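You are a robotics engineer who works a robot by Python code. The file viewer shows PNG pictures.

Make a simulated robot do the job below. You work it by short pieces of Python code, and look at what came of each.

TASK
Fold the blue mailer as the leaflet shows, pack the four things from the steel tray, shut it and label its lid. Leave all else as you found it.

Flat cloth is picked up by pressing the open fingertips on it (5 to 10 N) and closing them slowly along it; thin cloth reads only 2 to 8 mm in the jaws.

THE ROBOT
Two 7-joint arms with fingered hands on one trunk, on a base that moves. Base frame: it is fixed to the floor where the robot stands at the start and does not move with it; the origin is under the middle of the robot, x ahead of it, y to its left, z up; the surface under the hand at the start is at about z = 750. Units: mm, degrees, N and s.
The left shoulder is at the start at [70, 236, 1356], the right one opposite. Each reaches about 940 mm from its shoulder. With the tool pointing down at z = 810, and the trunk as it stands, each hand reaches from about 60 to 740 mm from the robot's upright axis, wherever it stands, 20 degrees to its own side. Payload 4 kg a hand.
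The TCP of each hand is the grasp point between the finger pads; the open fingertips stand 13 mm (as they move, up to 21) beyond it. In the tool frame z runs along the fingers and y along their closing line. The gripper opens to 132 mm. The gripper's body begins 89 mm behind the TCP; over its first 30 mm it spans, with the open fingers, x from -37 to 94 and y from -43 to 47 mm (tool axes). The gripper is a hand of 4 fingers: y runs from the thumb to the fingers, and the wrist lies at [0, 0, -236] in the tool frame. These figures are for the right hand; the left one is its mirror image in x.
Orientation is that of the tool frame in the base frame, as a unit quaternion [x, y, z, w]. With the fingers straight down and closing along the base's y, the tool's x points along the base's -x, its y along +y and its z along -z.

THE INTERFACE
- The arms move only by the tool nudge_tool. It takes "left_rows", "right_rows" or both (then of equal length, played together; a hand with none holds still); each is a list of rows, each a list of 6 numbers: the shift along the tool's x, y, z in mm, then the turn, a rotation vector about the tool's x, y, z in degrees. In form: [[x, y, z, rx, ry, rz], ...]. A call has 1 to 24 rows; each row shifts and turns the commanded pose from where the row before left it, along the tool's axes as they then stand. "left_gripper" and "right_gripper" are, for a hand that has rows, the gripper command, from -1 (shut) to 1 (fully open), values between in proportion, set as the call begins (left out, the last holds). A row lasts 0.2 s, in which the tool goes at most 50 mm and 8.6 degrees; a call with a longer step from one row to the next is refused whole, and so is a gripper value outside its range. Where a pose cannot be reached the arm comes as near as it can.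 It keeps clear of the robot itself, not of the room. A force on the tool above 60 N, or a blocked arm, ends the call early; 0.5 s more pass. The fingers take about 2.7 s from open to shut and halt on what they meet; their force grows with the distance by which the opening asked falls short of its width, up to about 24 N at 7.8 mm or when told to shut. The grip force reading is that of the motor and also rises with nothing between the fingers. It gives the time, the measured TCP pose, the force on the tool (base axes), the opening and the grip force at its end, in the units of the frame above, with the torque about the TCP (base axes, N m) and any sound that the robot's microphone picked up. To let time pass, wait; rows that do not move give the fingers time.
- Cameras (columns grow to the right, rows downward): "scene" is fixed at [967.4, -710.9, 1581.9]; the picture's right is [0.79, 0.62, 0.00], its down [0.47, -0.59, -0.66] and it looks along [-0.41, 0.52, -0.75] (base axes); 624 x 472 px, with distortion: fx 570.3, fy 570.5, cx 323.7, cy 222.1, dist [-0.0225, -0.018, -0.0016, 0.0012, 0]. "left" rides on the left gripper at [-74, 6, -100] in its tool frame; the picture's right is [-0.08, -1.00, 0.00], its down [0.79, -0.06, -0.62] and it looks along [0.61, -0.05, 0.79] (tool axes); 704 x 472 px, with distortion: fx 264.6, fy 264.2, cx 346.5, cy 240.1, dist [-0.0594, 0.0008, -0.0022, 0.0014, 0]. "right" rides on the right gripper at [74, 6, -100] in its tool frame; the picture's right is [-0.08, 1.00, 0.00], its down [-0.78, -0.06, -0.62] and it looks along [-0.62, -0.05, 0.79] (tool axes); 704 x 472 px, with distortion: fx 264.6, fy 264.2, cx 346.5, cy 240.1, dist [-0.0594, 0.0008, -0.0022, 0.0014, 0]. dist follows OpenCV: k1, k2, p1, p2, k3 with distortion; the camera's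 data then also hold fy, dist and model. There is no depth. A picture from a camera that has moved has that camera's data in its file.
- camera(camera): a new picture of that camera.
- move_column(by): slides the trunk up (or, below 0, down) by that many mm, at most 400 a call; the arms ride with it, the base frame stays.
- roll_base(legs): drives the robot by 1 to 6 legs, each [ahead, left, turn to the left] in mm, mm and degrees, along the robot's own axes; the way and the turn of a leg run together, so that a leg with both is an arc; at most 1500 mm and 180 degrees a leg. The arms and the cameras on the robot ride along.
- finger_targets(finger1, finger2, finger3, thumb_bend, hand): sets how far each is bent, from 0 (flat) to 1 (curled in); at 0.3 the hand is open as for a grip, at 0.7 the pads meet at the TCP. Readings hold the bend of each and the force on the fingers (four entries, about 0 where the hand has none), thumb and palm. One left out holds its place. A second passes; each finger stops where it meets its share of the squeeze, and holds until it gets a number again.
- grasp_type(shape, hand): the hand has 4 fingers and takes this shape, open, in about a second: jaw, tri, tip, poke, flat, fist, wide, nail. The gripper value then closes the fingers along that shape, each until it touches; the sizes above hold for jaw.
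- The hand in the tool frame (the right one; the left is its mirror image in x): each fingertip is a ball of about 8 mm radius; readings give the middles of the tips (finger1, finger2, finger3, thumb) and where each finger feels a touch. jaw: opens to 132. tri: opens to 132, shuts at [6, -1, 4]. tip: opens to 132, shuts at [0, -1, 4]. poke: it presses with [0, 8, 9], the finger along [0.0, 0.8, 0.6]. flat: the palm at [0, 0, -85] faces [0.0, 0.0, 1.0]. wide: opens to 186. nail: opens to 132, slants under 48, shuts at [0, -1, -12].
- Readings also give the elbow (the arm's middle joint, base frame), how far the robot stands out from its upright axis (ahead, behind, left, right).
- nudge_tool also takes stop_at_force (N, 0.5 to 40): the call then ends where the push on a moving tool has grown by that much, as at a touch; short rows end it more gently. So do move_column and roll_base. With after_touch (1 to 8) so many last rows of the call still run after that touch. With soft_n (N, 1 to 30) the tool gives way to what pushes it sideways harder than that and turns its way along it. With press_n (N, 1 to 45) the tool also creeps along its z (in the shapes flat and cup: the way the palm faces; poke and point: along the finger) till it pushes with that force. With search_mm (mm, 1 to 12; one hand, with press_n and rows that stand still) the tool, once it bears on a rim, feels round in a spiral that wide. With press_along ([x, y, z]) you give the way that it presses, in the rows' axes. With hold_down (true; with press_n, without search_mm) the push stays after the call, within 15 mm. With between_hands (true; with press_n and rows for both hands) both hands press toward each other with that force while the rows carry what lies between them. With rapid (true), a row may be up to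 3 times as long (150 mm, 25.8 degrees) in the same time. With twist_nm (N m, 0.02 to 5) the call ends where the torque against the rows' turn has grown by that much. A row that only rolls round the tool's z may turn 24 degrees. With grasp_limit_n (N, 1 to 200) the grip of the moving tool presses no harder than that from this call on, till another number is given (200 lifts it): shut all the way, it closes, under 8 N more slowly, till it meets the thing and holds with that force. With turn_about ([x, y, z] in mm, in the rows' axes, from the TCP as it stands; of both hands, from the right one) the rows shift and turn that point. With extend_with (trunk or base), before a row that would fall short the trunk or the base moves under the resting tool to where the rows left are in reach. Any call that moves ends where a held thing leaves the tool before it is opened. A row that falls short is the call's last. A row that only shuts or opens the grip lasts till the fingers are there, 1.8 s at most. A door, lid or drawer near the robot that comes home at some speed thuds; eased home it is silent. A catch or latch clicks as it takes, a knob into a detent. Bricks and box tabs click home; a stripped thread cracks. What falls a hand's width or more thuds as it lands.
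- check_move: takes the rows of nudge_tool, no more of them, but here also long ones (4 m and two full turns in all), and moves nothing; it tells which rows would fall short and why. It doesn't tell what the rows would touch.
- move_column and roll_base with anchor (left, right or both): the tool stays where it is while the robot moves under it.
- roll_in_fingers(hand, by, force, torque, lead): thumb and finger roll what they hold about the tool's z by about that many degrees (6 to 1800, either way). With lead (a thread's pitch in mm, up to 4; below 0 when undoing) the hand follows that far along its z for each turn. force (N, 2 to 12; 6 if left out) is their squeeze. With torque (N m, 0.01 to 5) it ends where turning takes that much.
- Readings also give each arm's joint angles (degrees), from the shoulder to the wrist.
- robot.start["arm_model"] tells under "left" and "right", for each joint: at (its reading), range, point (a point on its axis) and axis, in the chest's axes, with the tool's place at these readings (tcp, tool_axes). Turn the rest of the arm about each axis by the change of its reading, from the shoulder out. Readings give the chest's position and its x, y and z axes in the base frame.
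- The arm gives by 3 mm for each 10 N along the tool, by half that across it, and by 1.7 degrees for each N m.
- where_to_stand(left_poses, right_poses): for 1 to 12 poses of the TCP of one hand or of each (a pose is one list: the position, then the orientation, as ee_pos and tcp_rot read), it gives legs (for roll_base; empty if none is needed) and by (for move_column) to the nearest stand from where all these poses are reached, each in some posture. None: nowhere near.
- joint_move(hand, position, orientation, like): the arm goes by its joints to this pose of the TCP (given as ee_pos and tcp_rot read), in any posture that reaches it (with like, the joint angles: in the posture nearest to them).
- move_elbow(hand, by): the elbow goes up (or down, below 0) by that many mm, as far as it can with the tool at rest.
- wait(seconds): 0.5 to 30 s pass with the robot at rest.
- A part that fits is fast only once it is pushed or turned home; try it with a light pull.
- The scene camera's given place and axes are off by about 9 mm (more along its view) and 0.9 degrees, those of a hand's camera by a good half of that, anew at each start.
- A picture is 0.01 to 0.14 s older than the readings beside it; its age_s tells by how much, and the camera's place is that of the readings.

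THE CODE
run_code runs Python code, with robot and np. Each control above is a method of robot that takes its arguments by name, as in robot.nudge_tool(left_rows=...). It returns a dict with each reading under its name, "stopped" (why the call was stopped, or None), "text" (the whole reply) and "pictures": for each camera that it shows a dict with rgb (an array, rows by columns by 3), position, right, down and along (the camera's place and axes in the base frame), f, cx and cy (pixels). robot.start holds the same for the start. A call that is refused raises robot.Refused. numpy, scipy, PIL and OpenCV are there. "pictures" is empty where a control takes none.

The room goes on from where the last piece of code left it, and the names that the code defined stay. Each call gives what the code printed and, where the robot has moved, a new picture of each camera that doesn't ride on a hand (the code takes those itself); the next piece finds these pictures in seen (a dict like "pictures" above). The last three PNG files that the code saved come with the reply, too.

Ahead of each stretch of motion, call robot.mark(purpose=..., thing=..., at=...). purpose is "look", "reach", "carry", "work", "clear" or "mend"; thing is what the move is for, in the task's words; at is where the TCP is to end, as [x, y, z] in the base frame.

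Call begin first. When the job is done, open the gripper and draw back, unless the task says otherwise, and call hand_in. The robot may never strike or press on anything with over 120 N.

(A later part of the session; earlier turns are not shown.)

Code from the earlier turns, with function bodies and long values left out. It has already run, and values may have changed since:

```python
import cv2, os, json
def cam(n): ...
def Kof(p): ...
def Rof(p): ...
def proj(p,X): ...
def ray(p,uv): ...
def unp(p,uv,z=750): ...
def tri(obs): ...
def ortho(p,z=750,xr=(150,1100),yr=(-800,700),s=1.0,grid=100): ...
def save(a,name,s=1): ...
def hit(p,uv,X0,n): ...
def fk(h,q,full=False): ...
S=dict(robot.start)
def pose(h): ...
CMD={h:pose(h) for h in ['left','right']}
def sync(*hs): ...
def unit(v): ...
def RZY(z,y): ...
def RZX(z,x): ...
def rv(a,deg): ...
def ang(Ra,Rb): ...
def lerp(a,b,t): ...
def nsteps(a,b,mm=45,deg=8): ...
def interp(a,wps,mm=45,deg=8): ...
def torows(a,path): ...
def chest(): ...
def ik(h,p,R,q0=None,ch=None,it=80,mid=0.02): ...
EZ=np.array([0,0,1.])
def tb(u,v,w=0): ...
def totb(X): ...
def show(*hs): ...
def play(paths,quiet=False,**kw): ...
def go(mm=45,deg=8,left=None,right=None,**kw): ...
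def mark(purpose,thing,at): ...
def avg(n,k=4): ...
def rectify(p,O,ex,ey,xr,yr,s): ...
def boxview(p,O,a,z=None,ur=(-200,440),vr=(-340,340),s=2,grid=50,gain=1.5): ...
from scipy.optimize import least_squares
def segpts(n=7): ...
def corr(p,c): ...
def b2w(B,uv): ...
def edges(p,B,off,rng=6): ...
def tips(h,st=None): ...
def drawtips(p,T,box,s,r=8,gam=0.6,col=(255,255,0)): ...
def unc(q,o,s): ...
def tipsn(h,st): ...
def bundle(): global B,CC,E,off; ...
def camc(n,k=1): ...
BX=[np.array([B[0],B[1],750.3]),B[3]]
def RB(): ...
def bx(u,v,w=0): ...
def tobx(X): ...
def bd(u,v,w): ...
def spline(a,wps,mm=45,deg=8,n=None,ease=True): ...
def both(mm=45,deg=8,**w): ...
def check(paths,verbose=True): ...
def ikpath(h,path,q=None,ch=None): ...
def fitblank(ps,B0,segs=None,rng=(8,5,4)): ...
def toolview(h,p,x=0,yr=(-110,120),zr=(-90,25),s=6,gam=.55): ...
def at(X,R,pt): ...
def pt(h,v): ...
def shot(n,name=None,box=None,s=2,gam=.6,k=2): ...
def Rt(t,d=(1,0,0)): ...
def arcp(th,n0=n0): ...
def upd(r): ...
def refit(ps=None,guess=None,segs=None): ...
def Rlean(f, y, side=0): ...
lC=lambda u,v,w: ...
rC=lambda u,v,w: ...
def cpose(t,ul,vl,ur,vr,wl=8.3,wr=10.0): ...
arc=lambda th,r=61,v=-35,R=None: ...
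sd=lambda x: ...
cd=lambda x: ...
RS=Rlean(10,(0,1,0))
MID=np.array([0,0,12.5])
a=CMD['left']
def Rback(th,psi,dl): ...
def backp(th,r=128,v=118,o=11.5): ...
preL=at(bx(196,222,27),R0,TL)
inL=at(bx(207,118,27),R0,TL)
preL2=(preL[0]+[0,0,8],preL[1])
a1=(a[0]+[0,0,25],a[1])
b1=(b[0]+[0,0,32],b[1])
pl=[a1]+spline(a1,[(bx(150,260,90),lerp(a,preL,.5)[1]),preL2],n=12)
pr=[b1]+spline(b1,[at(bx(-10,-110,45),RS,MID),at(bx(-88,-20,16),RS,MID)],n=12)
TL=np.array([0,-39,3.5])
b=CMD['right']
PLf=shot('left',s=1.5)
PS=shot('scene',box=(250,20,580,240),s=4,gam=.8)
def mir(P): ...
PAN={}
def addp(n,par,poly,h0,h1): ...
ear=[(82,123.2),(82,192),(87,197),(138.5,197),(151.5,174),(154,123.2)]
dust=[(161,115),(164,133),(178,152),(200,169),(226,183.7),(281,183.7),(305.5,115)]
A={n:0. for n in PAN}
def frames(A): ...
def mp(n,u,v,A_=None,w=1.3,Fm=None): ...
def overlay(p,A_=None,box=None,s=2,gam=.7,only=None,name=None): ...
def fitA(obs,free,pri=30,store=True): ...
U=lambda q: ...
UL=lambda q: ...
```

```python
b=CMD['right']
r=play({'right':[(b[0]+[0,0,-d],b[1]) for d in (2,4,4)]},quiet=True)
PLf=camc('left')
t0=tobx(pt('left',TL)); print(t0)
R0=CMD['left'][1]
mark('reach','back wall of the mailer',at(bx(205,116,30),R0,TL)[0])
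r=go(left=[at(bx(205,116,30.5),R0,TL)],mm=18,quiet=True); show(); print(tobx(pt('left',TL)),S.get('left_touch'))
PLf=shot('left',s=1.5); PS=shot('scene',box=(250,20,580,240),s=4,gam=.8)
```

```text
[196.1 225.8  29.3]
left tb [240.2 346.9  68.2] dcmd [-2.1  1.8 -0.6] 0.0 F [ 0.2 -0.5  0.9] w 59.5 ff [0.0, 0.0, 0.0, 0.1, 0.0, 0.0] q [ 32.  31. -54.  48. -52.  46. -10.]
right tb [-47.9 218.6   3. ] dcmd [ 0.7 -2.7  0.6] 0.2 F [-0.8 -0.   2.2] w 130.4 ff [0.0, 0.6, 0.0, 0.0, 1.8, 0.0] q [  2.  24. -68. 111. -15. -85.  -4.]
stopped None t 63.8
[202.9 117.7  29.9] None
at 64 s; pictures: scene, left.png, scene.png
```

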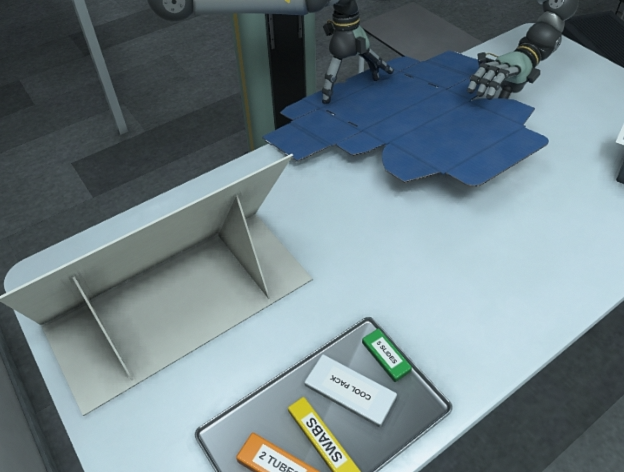

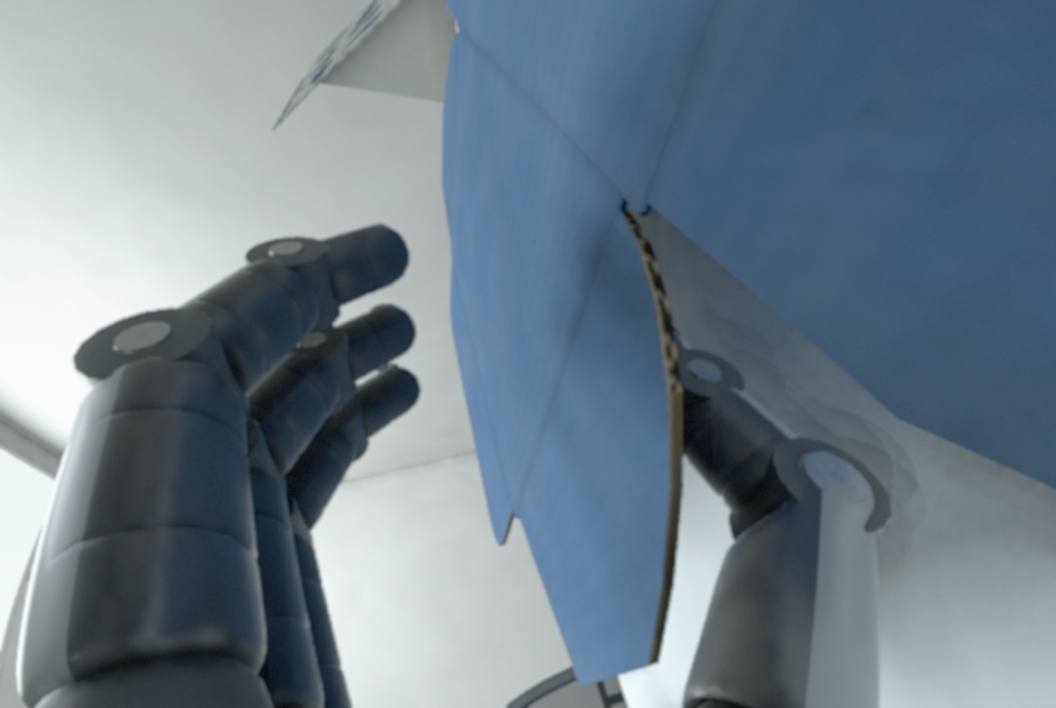

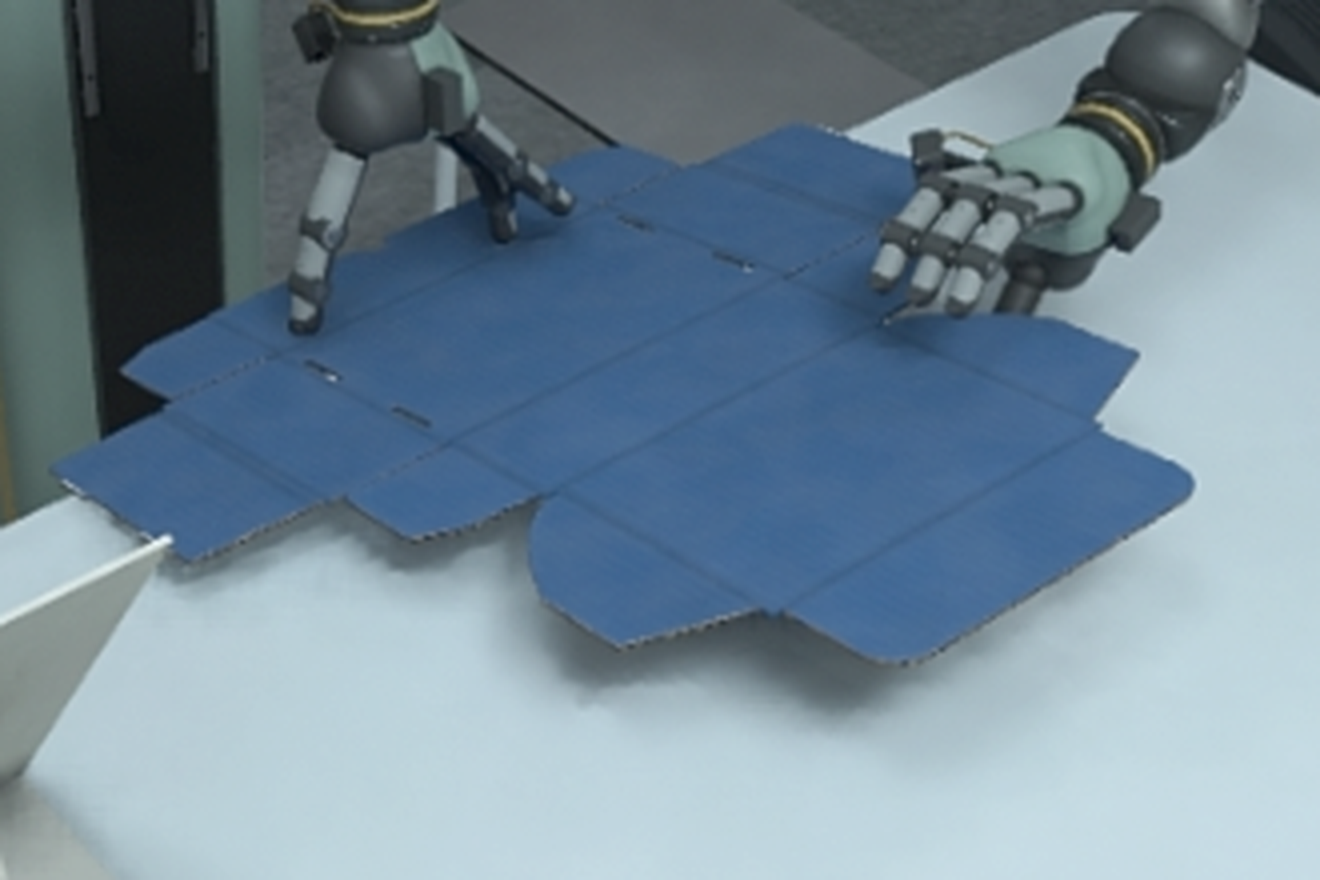

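```python
sync('right'); b=CMD['right']; RH=Rlean(27,(0,1,0)); MID=np.array([0,0,4.])
mark('work','blue mailer',at(bx(4,-33,11),RH,MID)[0])
pr=[(b[0]+[0,0,d],b[1]) for d in (4,10,20)]; pr+=spline(pr[-1],[at(bx(-35,-28,42),lerp(b,(b[0],RH),.6)[1],MID),at(bx(4,-33,30),RH,MID)],mm=25,deg=5)
r=play({'right':pr},quiet=True); show('right'); print(tobx(tips('right')))
r=go(right=[at(bx(4,-33,8),RH,MID)],mm=4,stop_at_force=9,quiet=True); show()
dn=[float(x) for x in RH.T@[0,0,-1]]
r=play({'right':[CMD['right']]*4},press_n=14,press_along=dn,hold_down=True,quiet=True); sync('right'); show(); print(tobx(tips('right')),S.get('right_touch'),S.get('left_touch'))
PLf=shot('left',s=1.5); PS=shot('scene',box=(250,20,580,240),s=4,gam=.8)
```

```text
right tb [ 45.2 203.9  33.8] dcmd [ 1.3 -0.9  0. ] 0.2 F [-0.5  0.1  0.7] w 132.0 ff [0.1, 0.0, 0.1, 0.0, 0.1, 0.0] q [ 31.  29. -95. 112. -11. -83.  16.]
stopped None t 65.8
[[ -22.4   66.8   33.2]
 [   5.3   39.9   28.9]
 [  19.2   67.    54.6]
 [   5.4 -109.3   30. ]]
left tb [240.2 348.   66.6] dcmd [-2.   2.8 -2.2] 0.1 F [ 0.7  0.8 -1. ] w 59.6 ff [0.0, 0.0, 0.0, 0.0, 1.3, 0.1] q [ 32.  31. -54.  48. -52.  46. -10.]
right tb [ 43.3 206.1  20. ] dcmd [0. 0. 0.] 0.0 F [ 1.6 -2.2  4.8] w 131.9 ff [0.0, 2.5, 0.1, 0.0, 1.4, 0.0] q [ 32.  28. -98. 110. -10. -81.  18.]
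stopped stopped in row 6 (right hand): the force on the tool changed by as much as was asked; the commanded pose now lies on the row's line, as far along as the tool got t 67.7
left tb [238.4 345.6  68. ] dcmd [-3.9  0.5 -0.8] 0.3 F [-1.3  1.2 -2.7] w 59.6 ff [0.1, 0.1, 0.0, 0.0, 2.7, 0.0] q [ 32.  31. -54.  47. -52.  46. -10.]
right tb [ 45.  206.7  17. ] dcmd [0. 0. 0.] 0.0 F [ 1.7 -2.2 11. ] w 131.4 ff [0.0, 6.2, 0.0, 0.0, 5.5, 0.0] q [ 33.  28. -99. 109.  -9. -81.  18.]
stopped None t 68.9
[[ -22.3   69.6   16.9]
 [   5.3   42.7   12.5]
 [  19.3   69.6   38.4]
 [   4.8 -107.9   13.6]] [None, [5.5, 80.0, 10.9], None, [5.3, -82.6, 9.9]] [None, None, None, [-0.5, -36.0, -17.7]]
at 69 s; pictures: scene, left.png, scene.png
```

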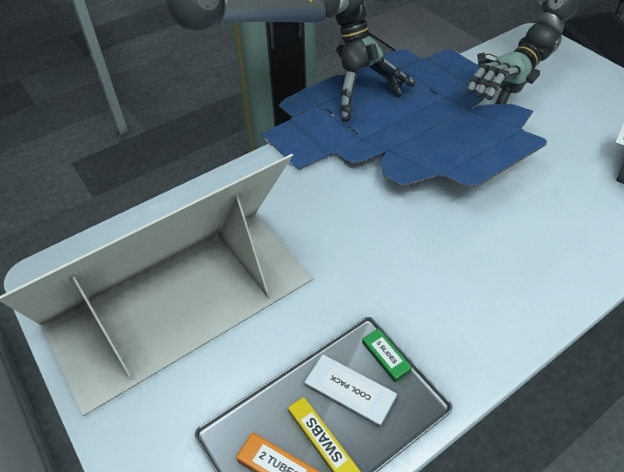

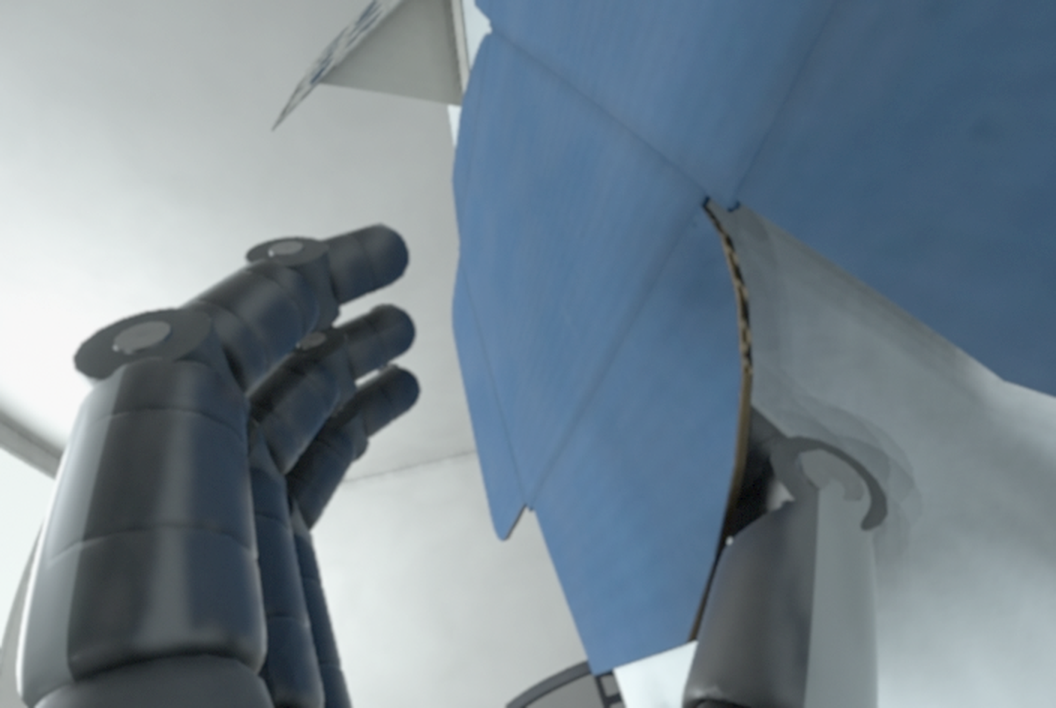

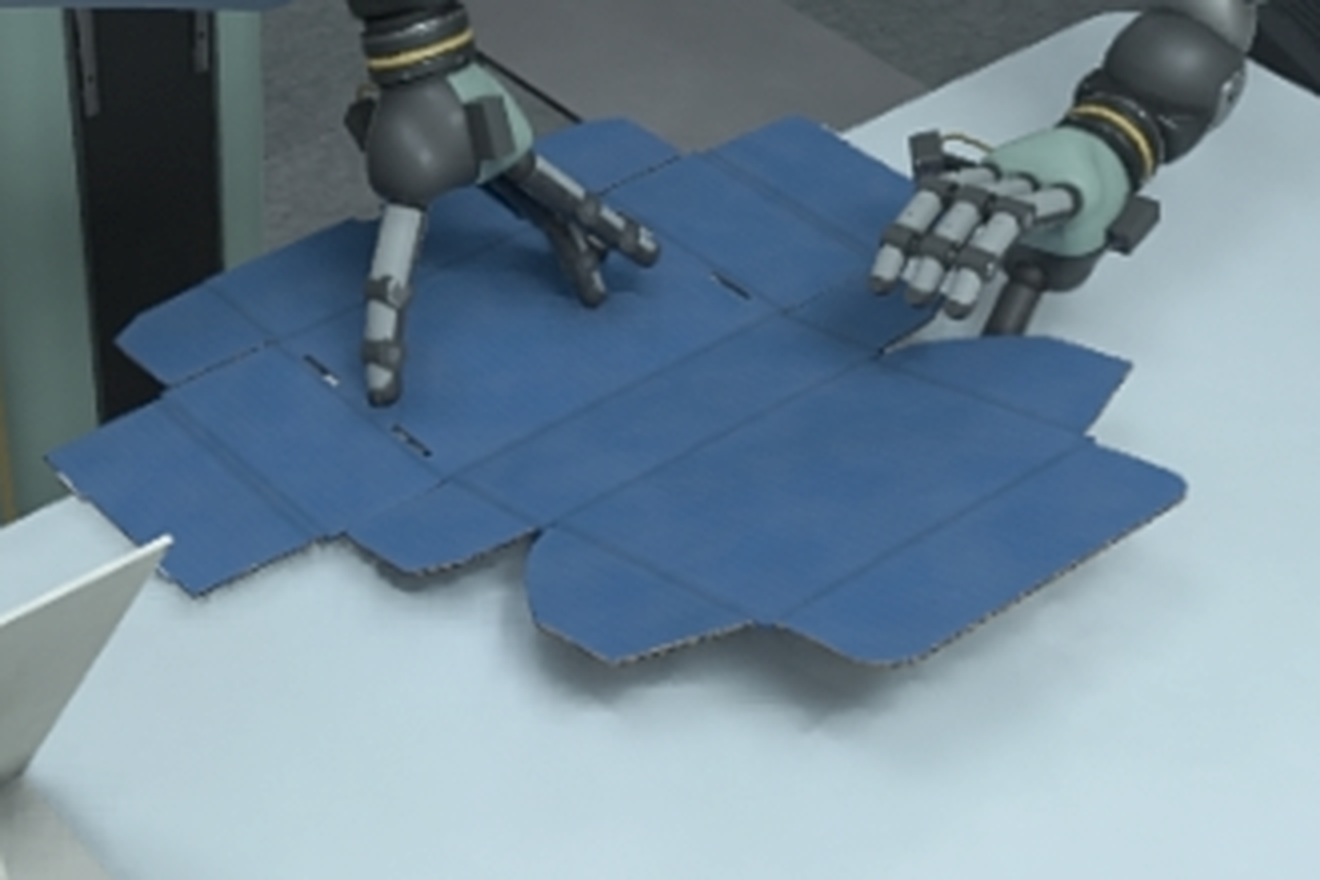

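```python
r=play({'right':[CMD['right']]*4},press_n=20,press_along=dn,hold_down=True,quiet=True); sync('right')
def backp(th,r=126,v=112,o=12.5):
    k=min(1,th/90); R=Rback(th,12-6*k,11+13*k)
    return at(bx(79+r*cd(th)+o*sd(th),v,1.5+r*sd(th)-o*cd(th)),R,TL)
mark('work','back wall of the mailer',backp(115)[0])
path=interp(CMD['left'],[backp(t) for t in (23,28,34,40,46,52,58,64,70)])
r=play({'left':path+[path[-1]]*2},quiet=True); show(); print(tobx(tips('right')),S.get('left_touch'))
PLf=shot('left',s=1.5); PS=shot('scene',box=(250,0,580,240),s=4,gam=.8)
```

```text
left tb [135.4 346.6 128.9] dcmd [-4.5  3.1  1.5] 0.2 F [ 2.1  1.6 -1.9] w 58.1 ff [0.0, 0.0, 0.0, 0.0, 3.1, 0.0] q [ 20.  54. -55.  93. -35.  30. -51.]
right tb [ 44.  206.9  13.7] dcmd [-1.1  0.7 -1.2] 0.3 F [ 1.4 -3.8 19.7] w 131.4 ff [0.0, 9.0, 0.0, 0.1, 10.6, 0.0] q [ 33.  28. -99. 109.  -9. -81.  18.]
stopped None t 72.8
[[ -22.7   70.    12.8]
 [   6.    44.     8.7]
 [  18.8   69.9   34.4]
 [   2.3 -107.1   10.3]] [None, None, None, [2.6, -29.1, -71.4]]
at 73 s; pictures: scene, left.png, scene.png
```

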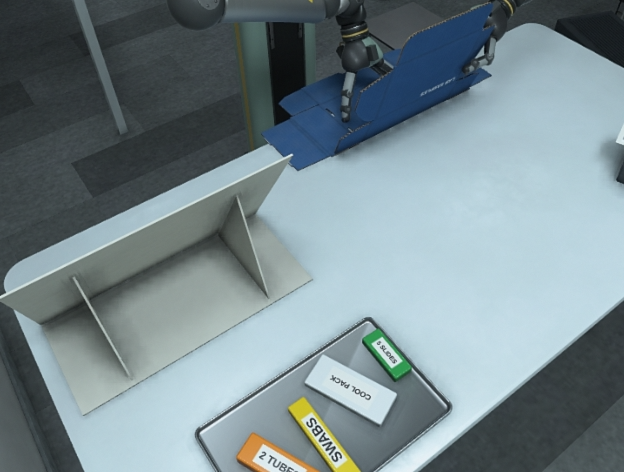

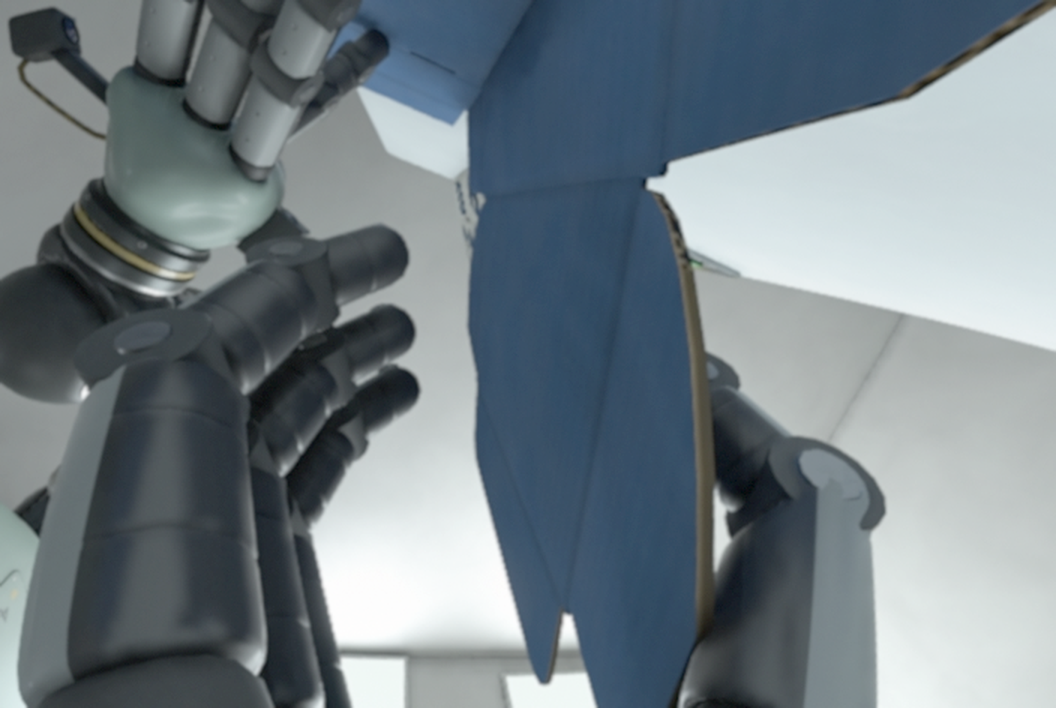

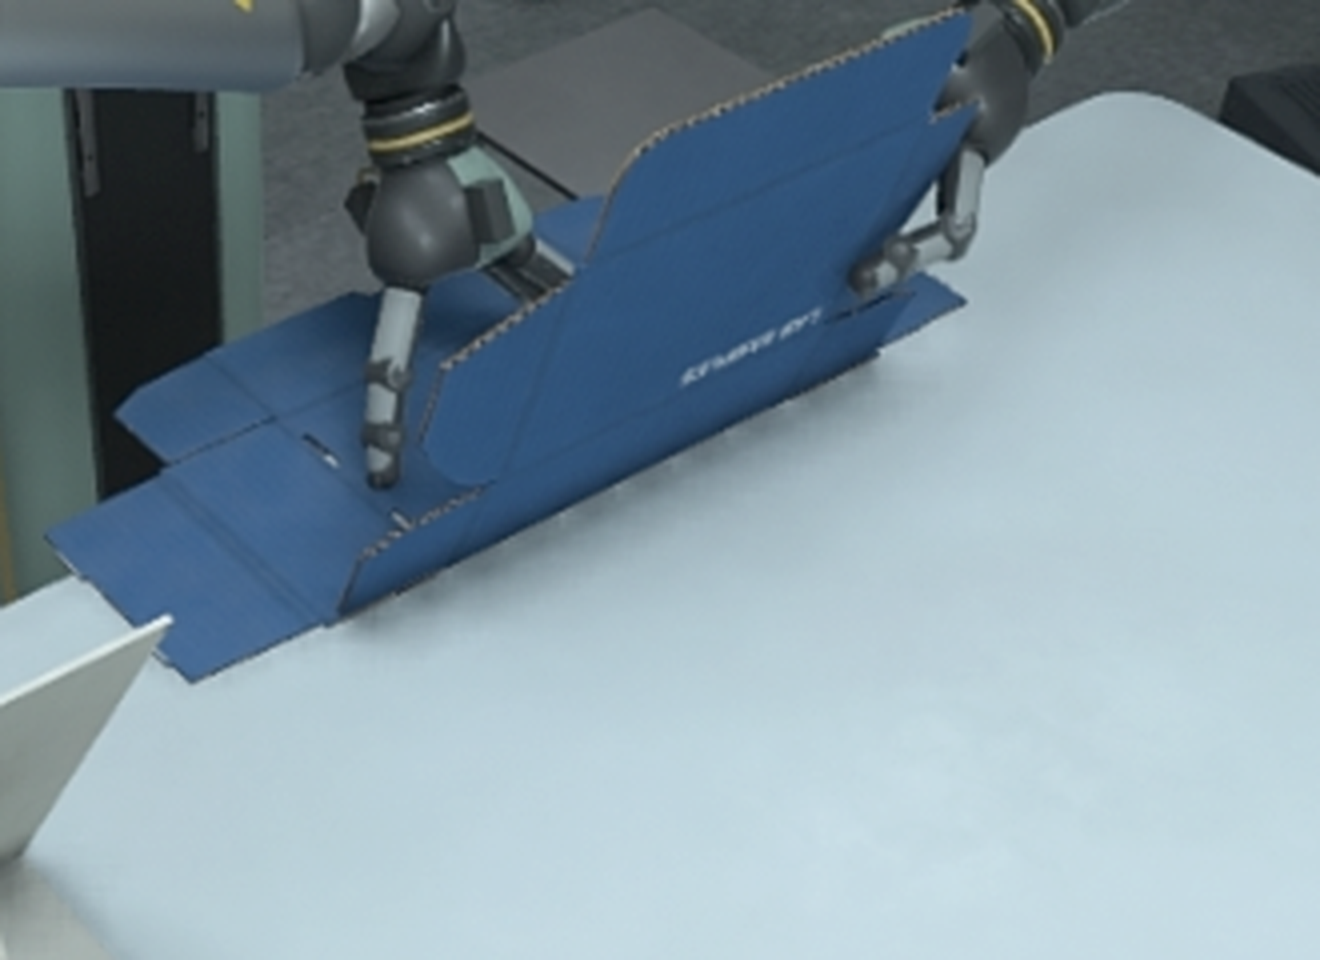

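```python
U=lambda q:unc(q,(250,0),4)
A.update(pitch=0,B=65,lid=5,du=0,dv=0,dyaw=0)
fitA([(PS,'iL',73.2,287.2,U((967,302))),(PS,'iR',73.2,-287.2,U((193,683))),(PS,'iR',-73.2,-287.2,U((45,535))),(PS,'dL',281,183.7,U((978,104))),(PS,'dR',281,-183.7,U((443,366))),(PS,'eBR',138.5,-197,U((359,560))),(PS,'lid',313,-115,U((577,272))),(PS,'lid',313,115,U((932,117))),
 (PLf,'eBL',151.5,174,UL((908,96))),(PLf,'B',158,123.2,UL((666,172))),(PLf,'lid',313,115,UL((567,612)))],['B','lid','du','dv','dyaw','dL','dR'])
overlay(PS,box=(250,0,580,240),s=4,name='s.png'); overlay(PLf,s=1.5,name='l.png');
```

```text
{'B': 67.5, 'lid': 7.2, 'du': -0.3, 'dv': 2.3, 'dyaw': -0.7, 'dL': 14.4, 'dR': 1.7} res [ 0.9 -0.1 -0.8 -0.2 -0.4 -0.6  1.  -1.4 -0.2  0.2  1.3  0.8  0.4 -0.7  1.1 -1.1  0.  -0.8 -0.   1.8 -0.2 -1.4]
at 73 s; pictures: s.png, l.png
```

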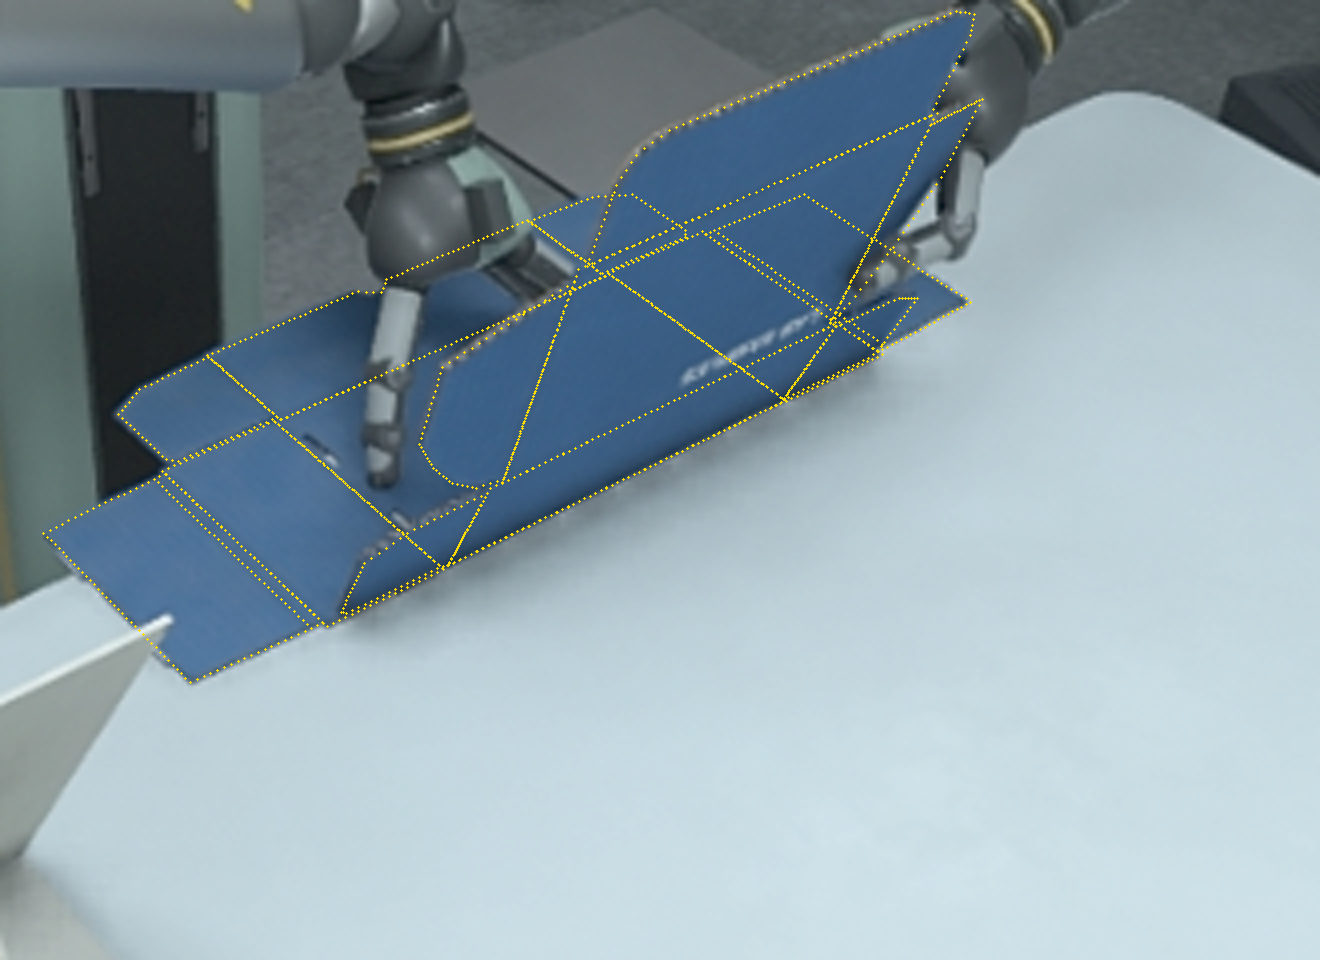

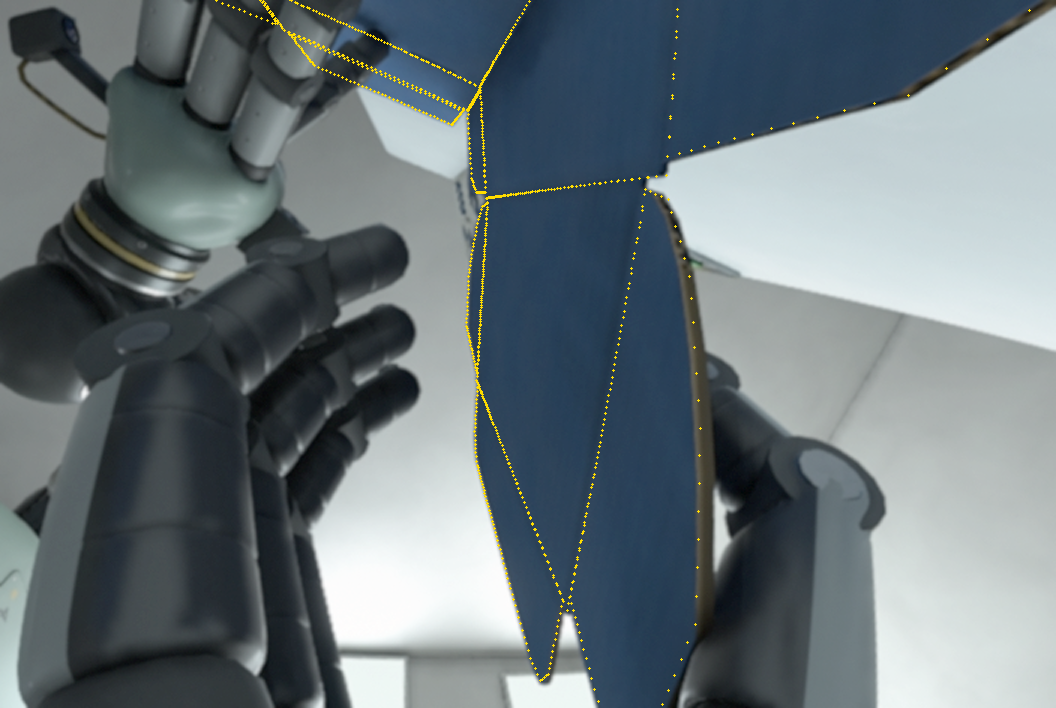

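```python
path=[backp(t) for t in (76,82,88,94,100,104,108,108)]
r=play({'left':path},quiet=True); show(); print(S.get('left_touch'))
PLa=shot('left','la.png',s=1.5); PSa=camc('scene',2)
path=[backp(t) for t in (104,99,94,89,84,84)]
r=play({'left':path},quiet=True); show(); print(S.get('left_touch'))
PLf=camc('left',2); PS=camc('scene',2); PR=camc('right',2)
A.update(B=90,lid=0,dL=3)
overlay(PS,box=(250,0,580,240),s=4,name='s.png'); overlay(PLf,s=1.5,name='l.png');
```

```text
left tb [ 55.1 355.7 114.5] dcmd [-2.4  1.6 -0.8] 0.5 F [1.3 0.6 1.3] w 59.5 ff [0.1, 0.0, 0.1, 0.0, 1.8, 0.1] q [ 15.  63. -62. 104. -26.  26. -86.]
right tb [ 44.  207.2  13.8] dcmd [-1.2  1.  -1.1] 0.3 F [ 0.3 -3.7 20.3] w 131.8 ff [0.0, 10.3, 0.1, 0.1, 9.8, 0.0] q [ 33.  28. -99. 109.  -9. -80.  18.]
stopped None t 74.7
[None, None, None, [0.7, -31.7, 4.9]]
left tb [105.1 349.3 129.7] dcmd [-3.5  2.   0.7] 0.2 F [0.9 0.6 0.9] w 59.9 ff [0.0, 0.1, 0.0, 0.1, 1.0, 0.1] q [ 19.  58. -58.  99. -32.  27. -64.]
right tb [ 43.9 207.3  13.8] dcmd [-1.2  1.1 -1.1] 0.2 F [ 0.5 -3.3 20. ] w 131.9 ff [0.1, 10.1, 0.0, 0.0, 10.1, 0.0] q [ 33.  28. -99. 109.  -9. -80.  18.]
stopped None t 76.8
[None, None, None, [2.4, -26.2, -75.5]]
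at 77 s; pictures: scene, la.png, s.png, l.png
```

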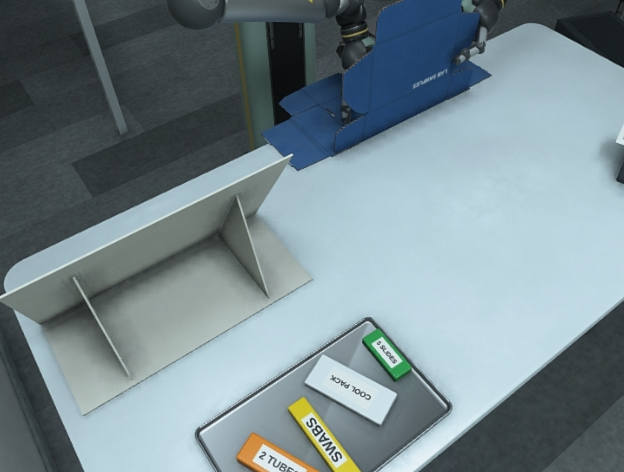

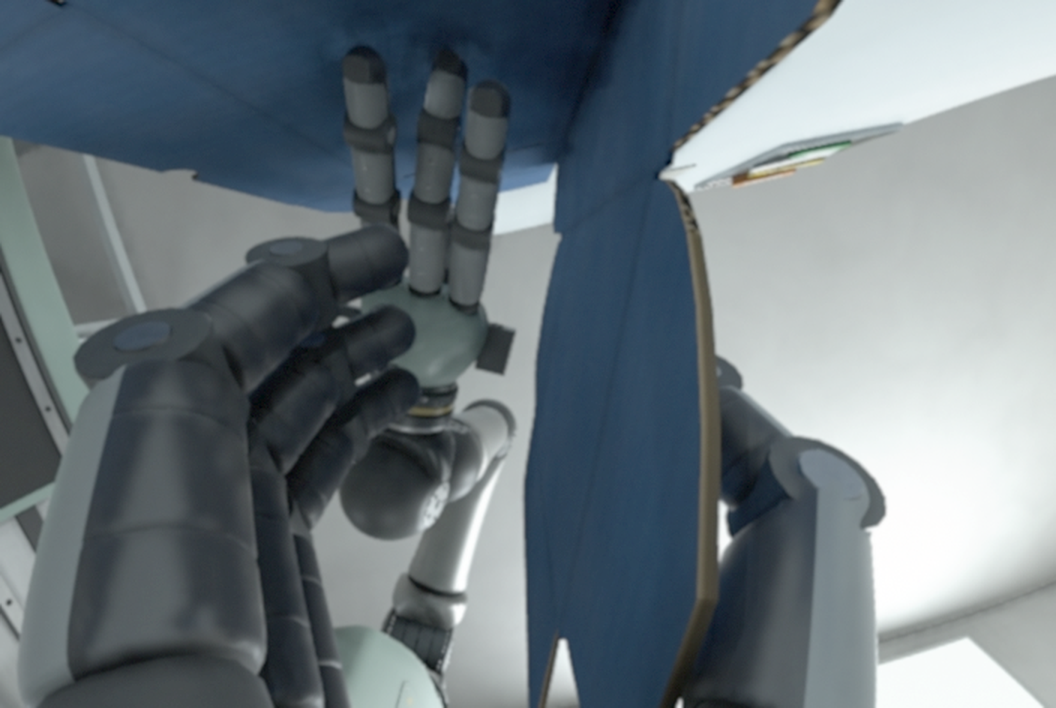

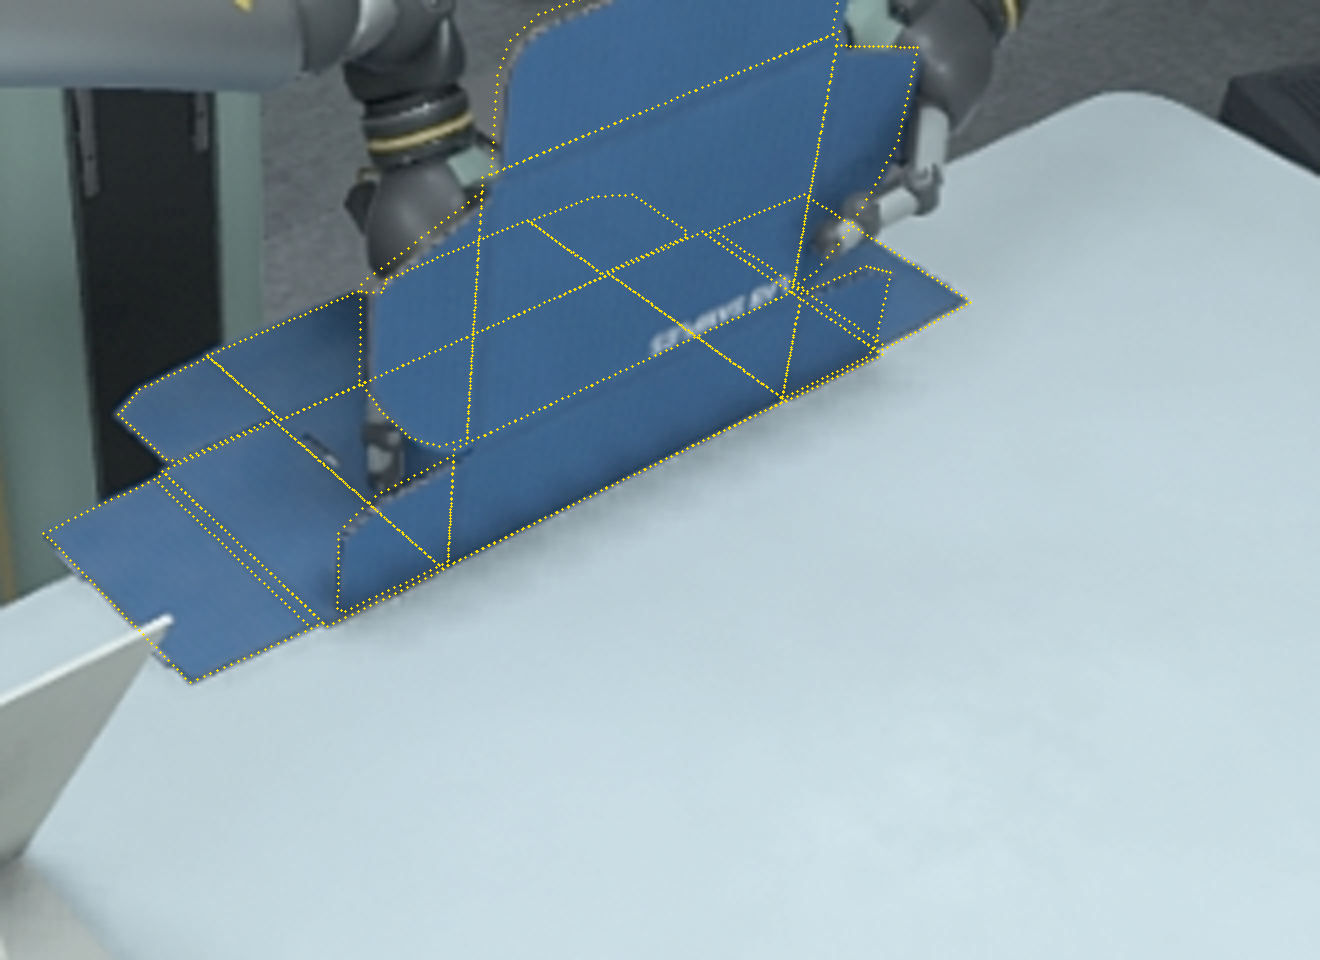

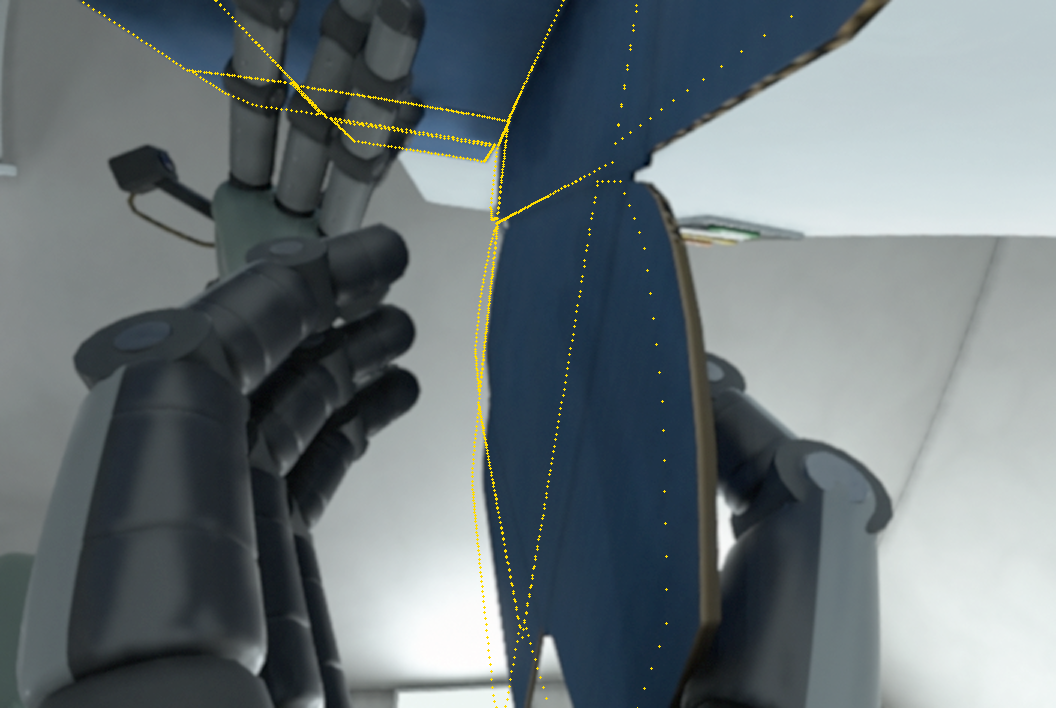

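```python
A.update(B=105,lid=5,dL=10)
fitA([(PLa,'B',158,123.2,UL((668,166))),(PLa,'lid',313,115,UL((562,637))),(PLa,'eBL',151.5,174,UL((812,27))),(PLa,'dL',226,183.7,UL((704,602)))],['B','lid','dL'],store=False)
path=[backp(t) for t in (79,74,69,64,60,58,58,58)]
r=play({'left':path},quiet=True); show(); print(S.get('left_touch'))
PLf=camc('left',2); PS=camc('scene',2)
A.update(B=68,lid=0,dL=3)
overlay(PS,box=(250,0,580,240),s=4,name='s.png'); overlay(PLf,s=1.5,name='l.png');
```

```text
{'B': 105.6, 'lid': 4.1, 'dL': 2.1} res [ -3.3  -3.1  -0.2   2.9   5.5 -19.7   0.   -0.4]
left tb [162.8 342.4 119.2] dcmd [-3.1  1.3 -1.6] 0.3 F [0.5 0.5 0.7] w 59.4 ff [0.0, 0.0, 0.1, 0.0, 0.8, 0.0] q [ 22.  49. -54.  85. -38.  32. -42.]
right tb [ 45.2 206.7  14.2] dcmd [ 0.1  0.5 -0.7] 0.2 F [ 1.6 -3.4 19.8] w 131.3 ff [0.0, 9.5, 0.0, 0.0, 10.0, 0.1] q [ 33.  28. -99. 109.  -9. -80.  18.]
stopped None t 78.8
[None, None, None, [3.2, -25.9, -77.5]]
at 79 s; pictures: scene, s.png, l.png
```

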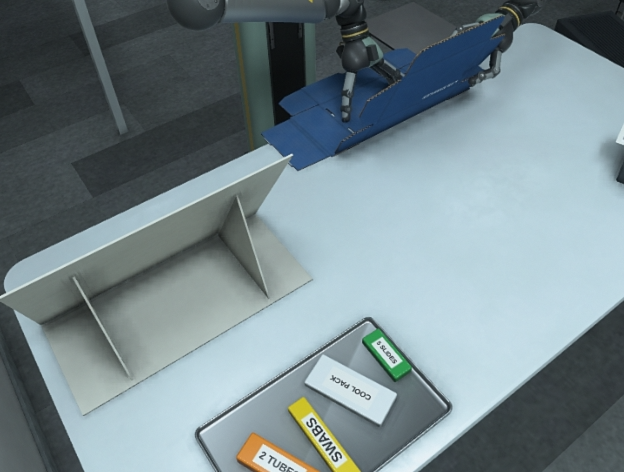

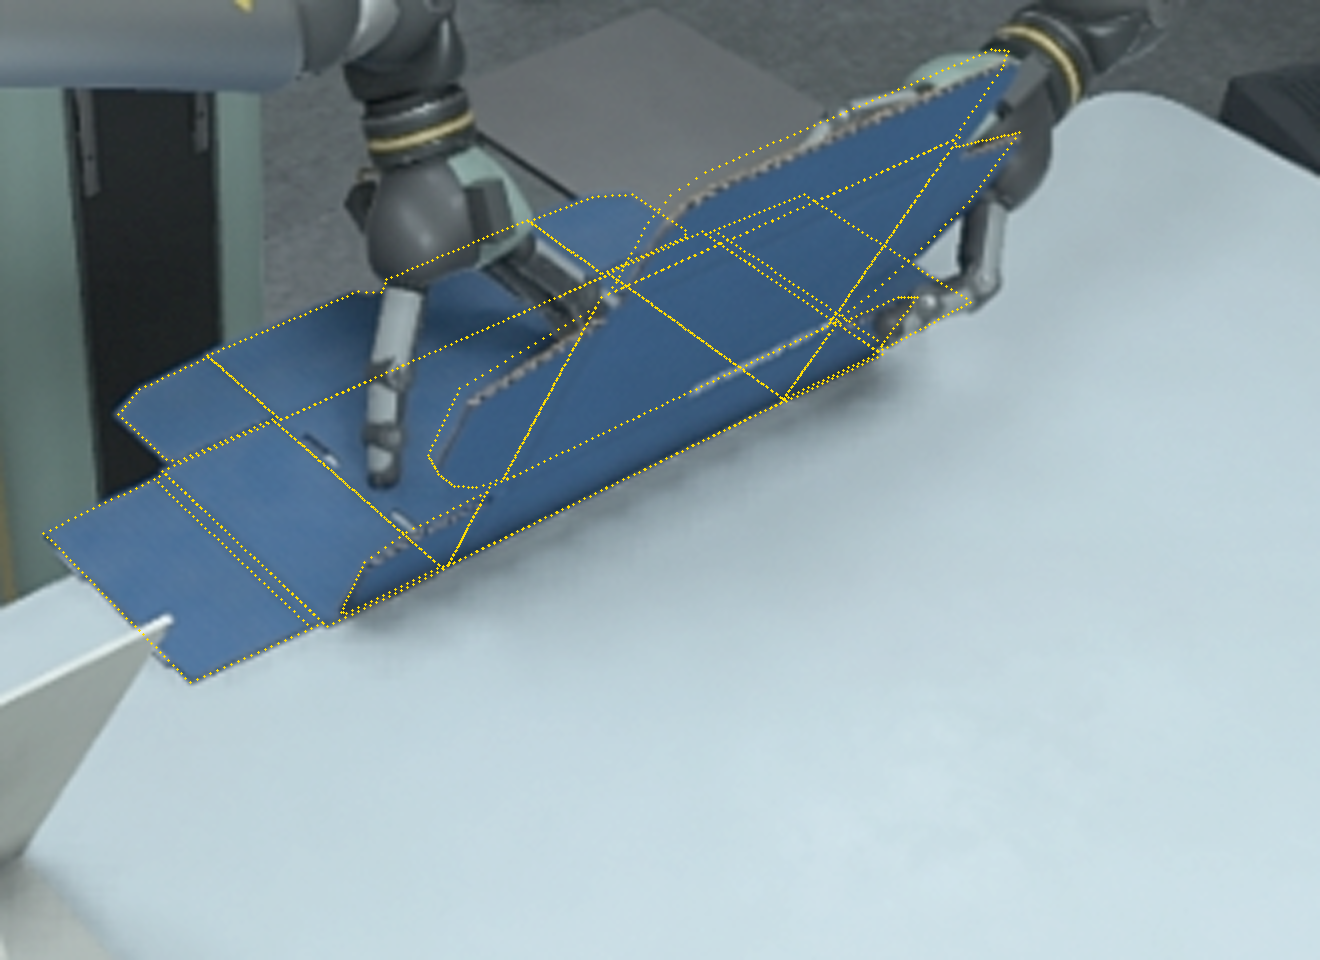

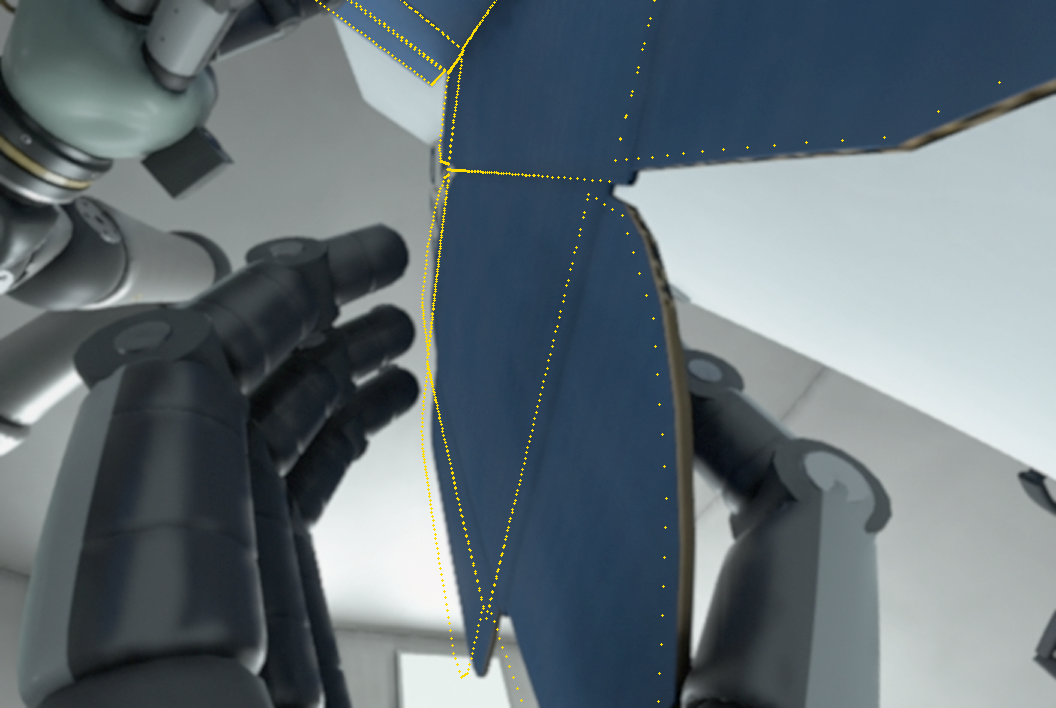

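```python
path=[backp(58,v=118),backp(58,v=124),backp(57,v=125),backp(57,v=125),backp(57,v=125)]
r=play({'left':path},quiet=True); show('left'); print(S.get('left_touch'))
PLf=camc('left',2); PS=camc('scene',2)
A.update(B=62,lid=0,dL=3)
overlay(PS,box=(250,0,580,240),s=4,name='s.png'); overlay(PLf,s=1.5,name='l.png');
```

```text
left tb [165.2 355.3 119.7] dcmd [-2.9  1.4 -0.3] 0.3 F [-0.3  0.3 -0.5] w 59.5 ff [0.0, 0.0, 0.0, 0.0, 0.5, 0.0] q [ 22.  50. -54.  84. -39.  34. -41.]
stopped None t 79.9
[None, None, None, [6.0, -39.9, -57.3]]
at 80 s; pictures: scene, s.png, l.png
```

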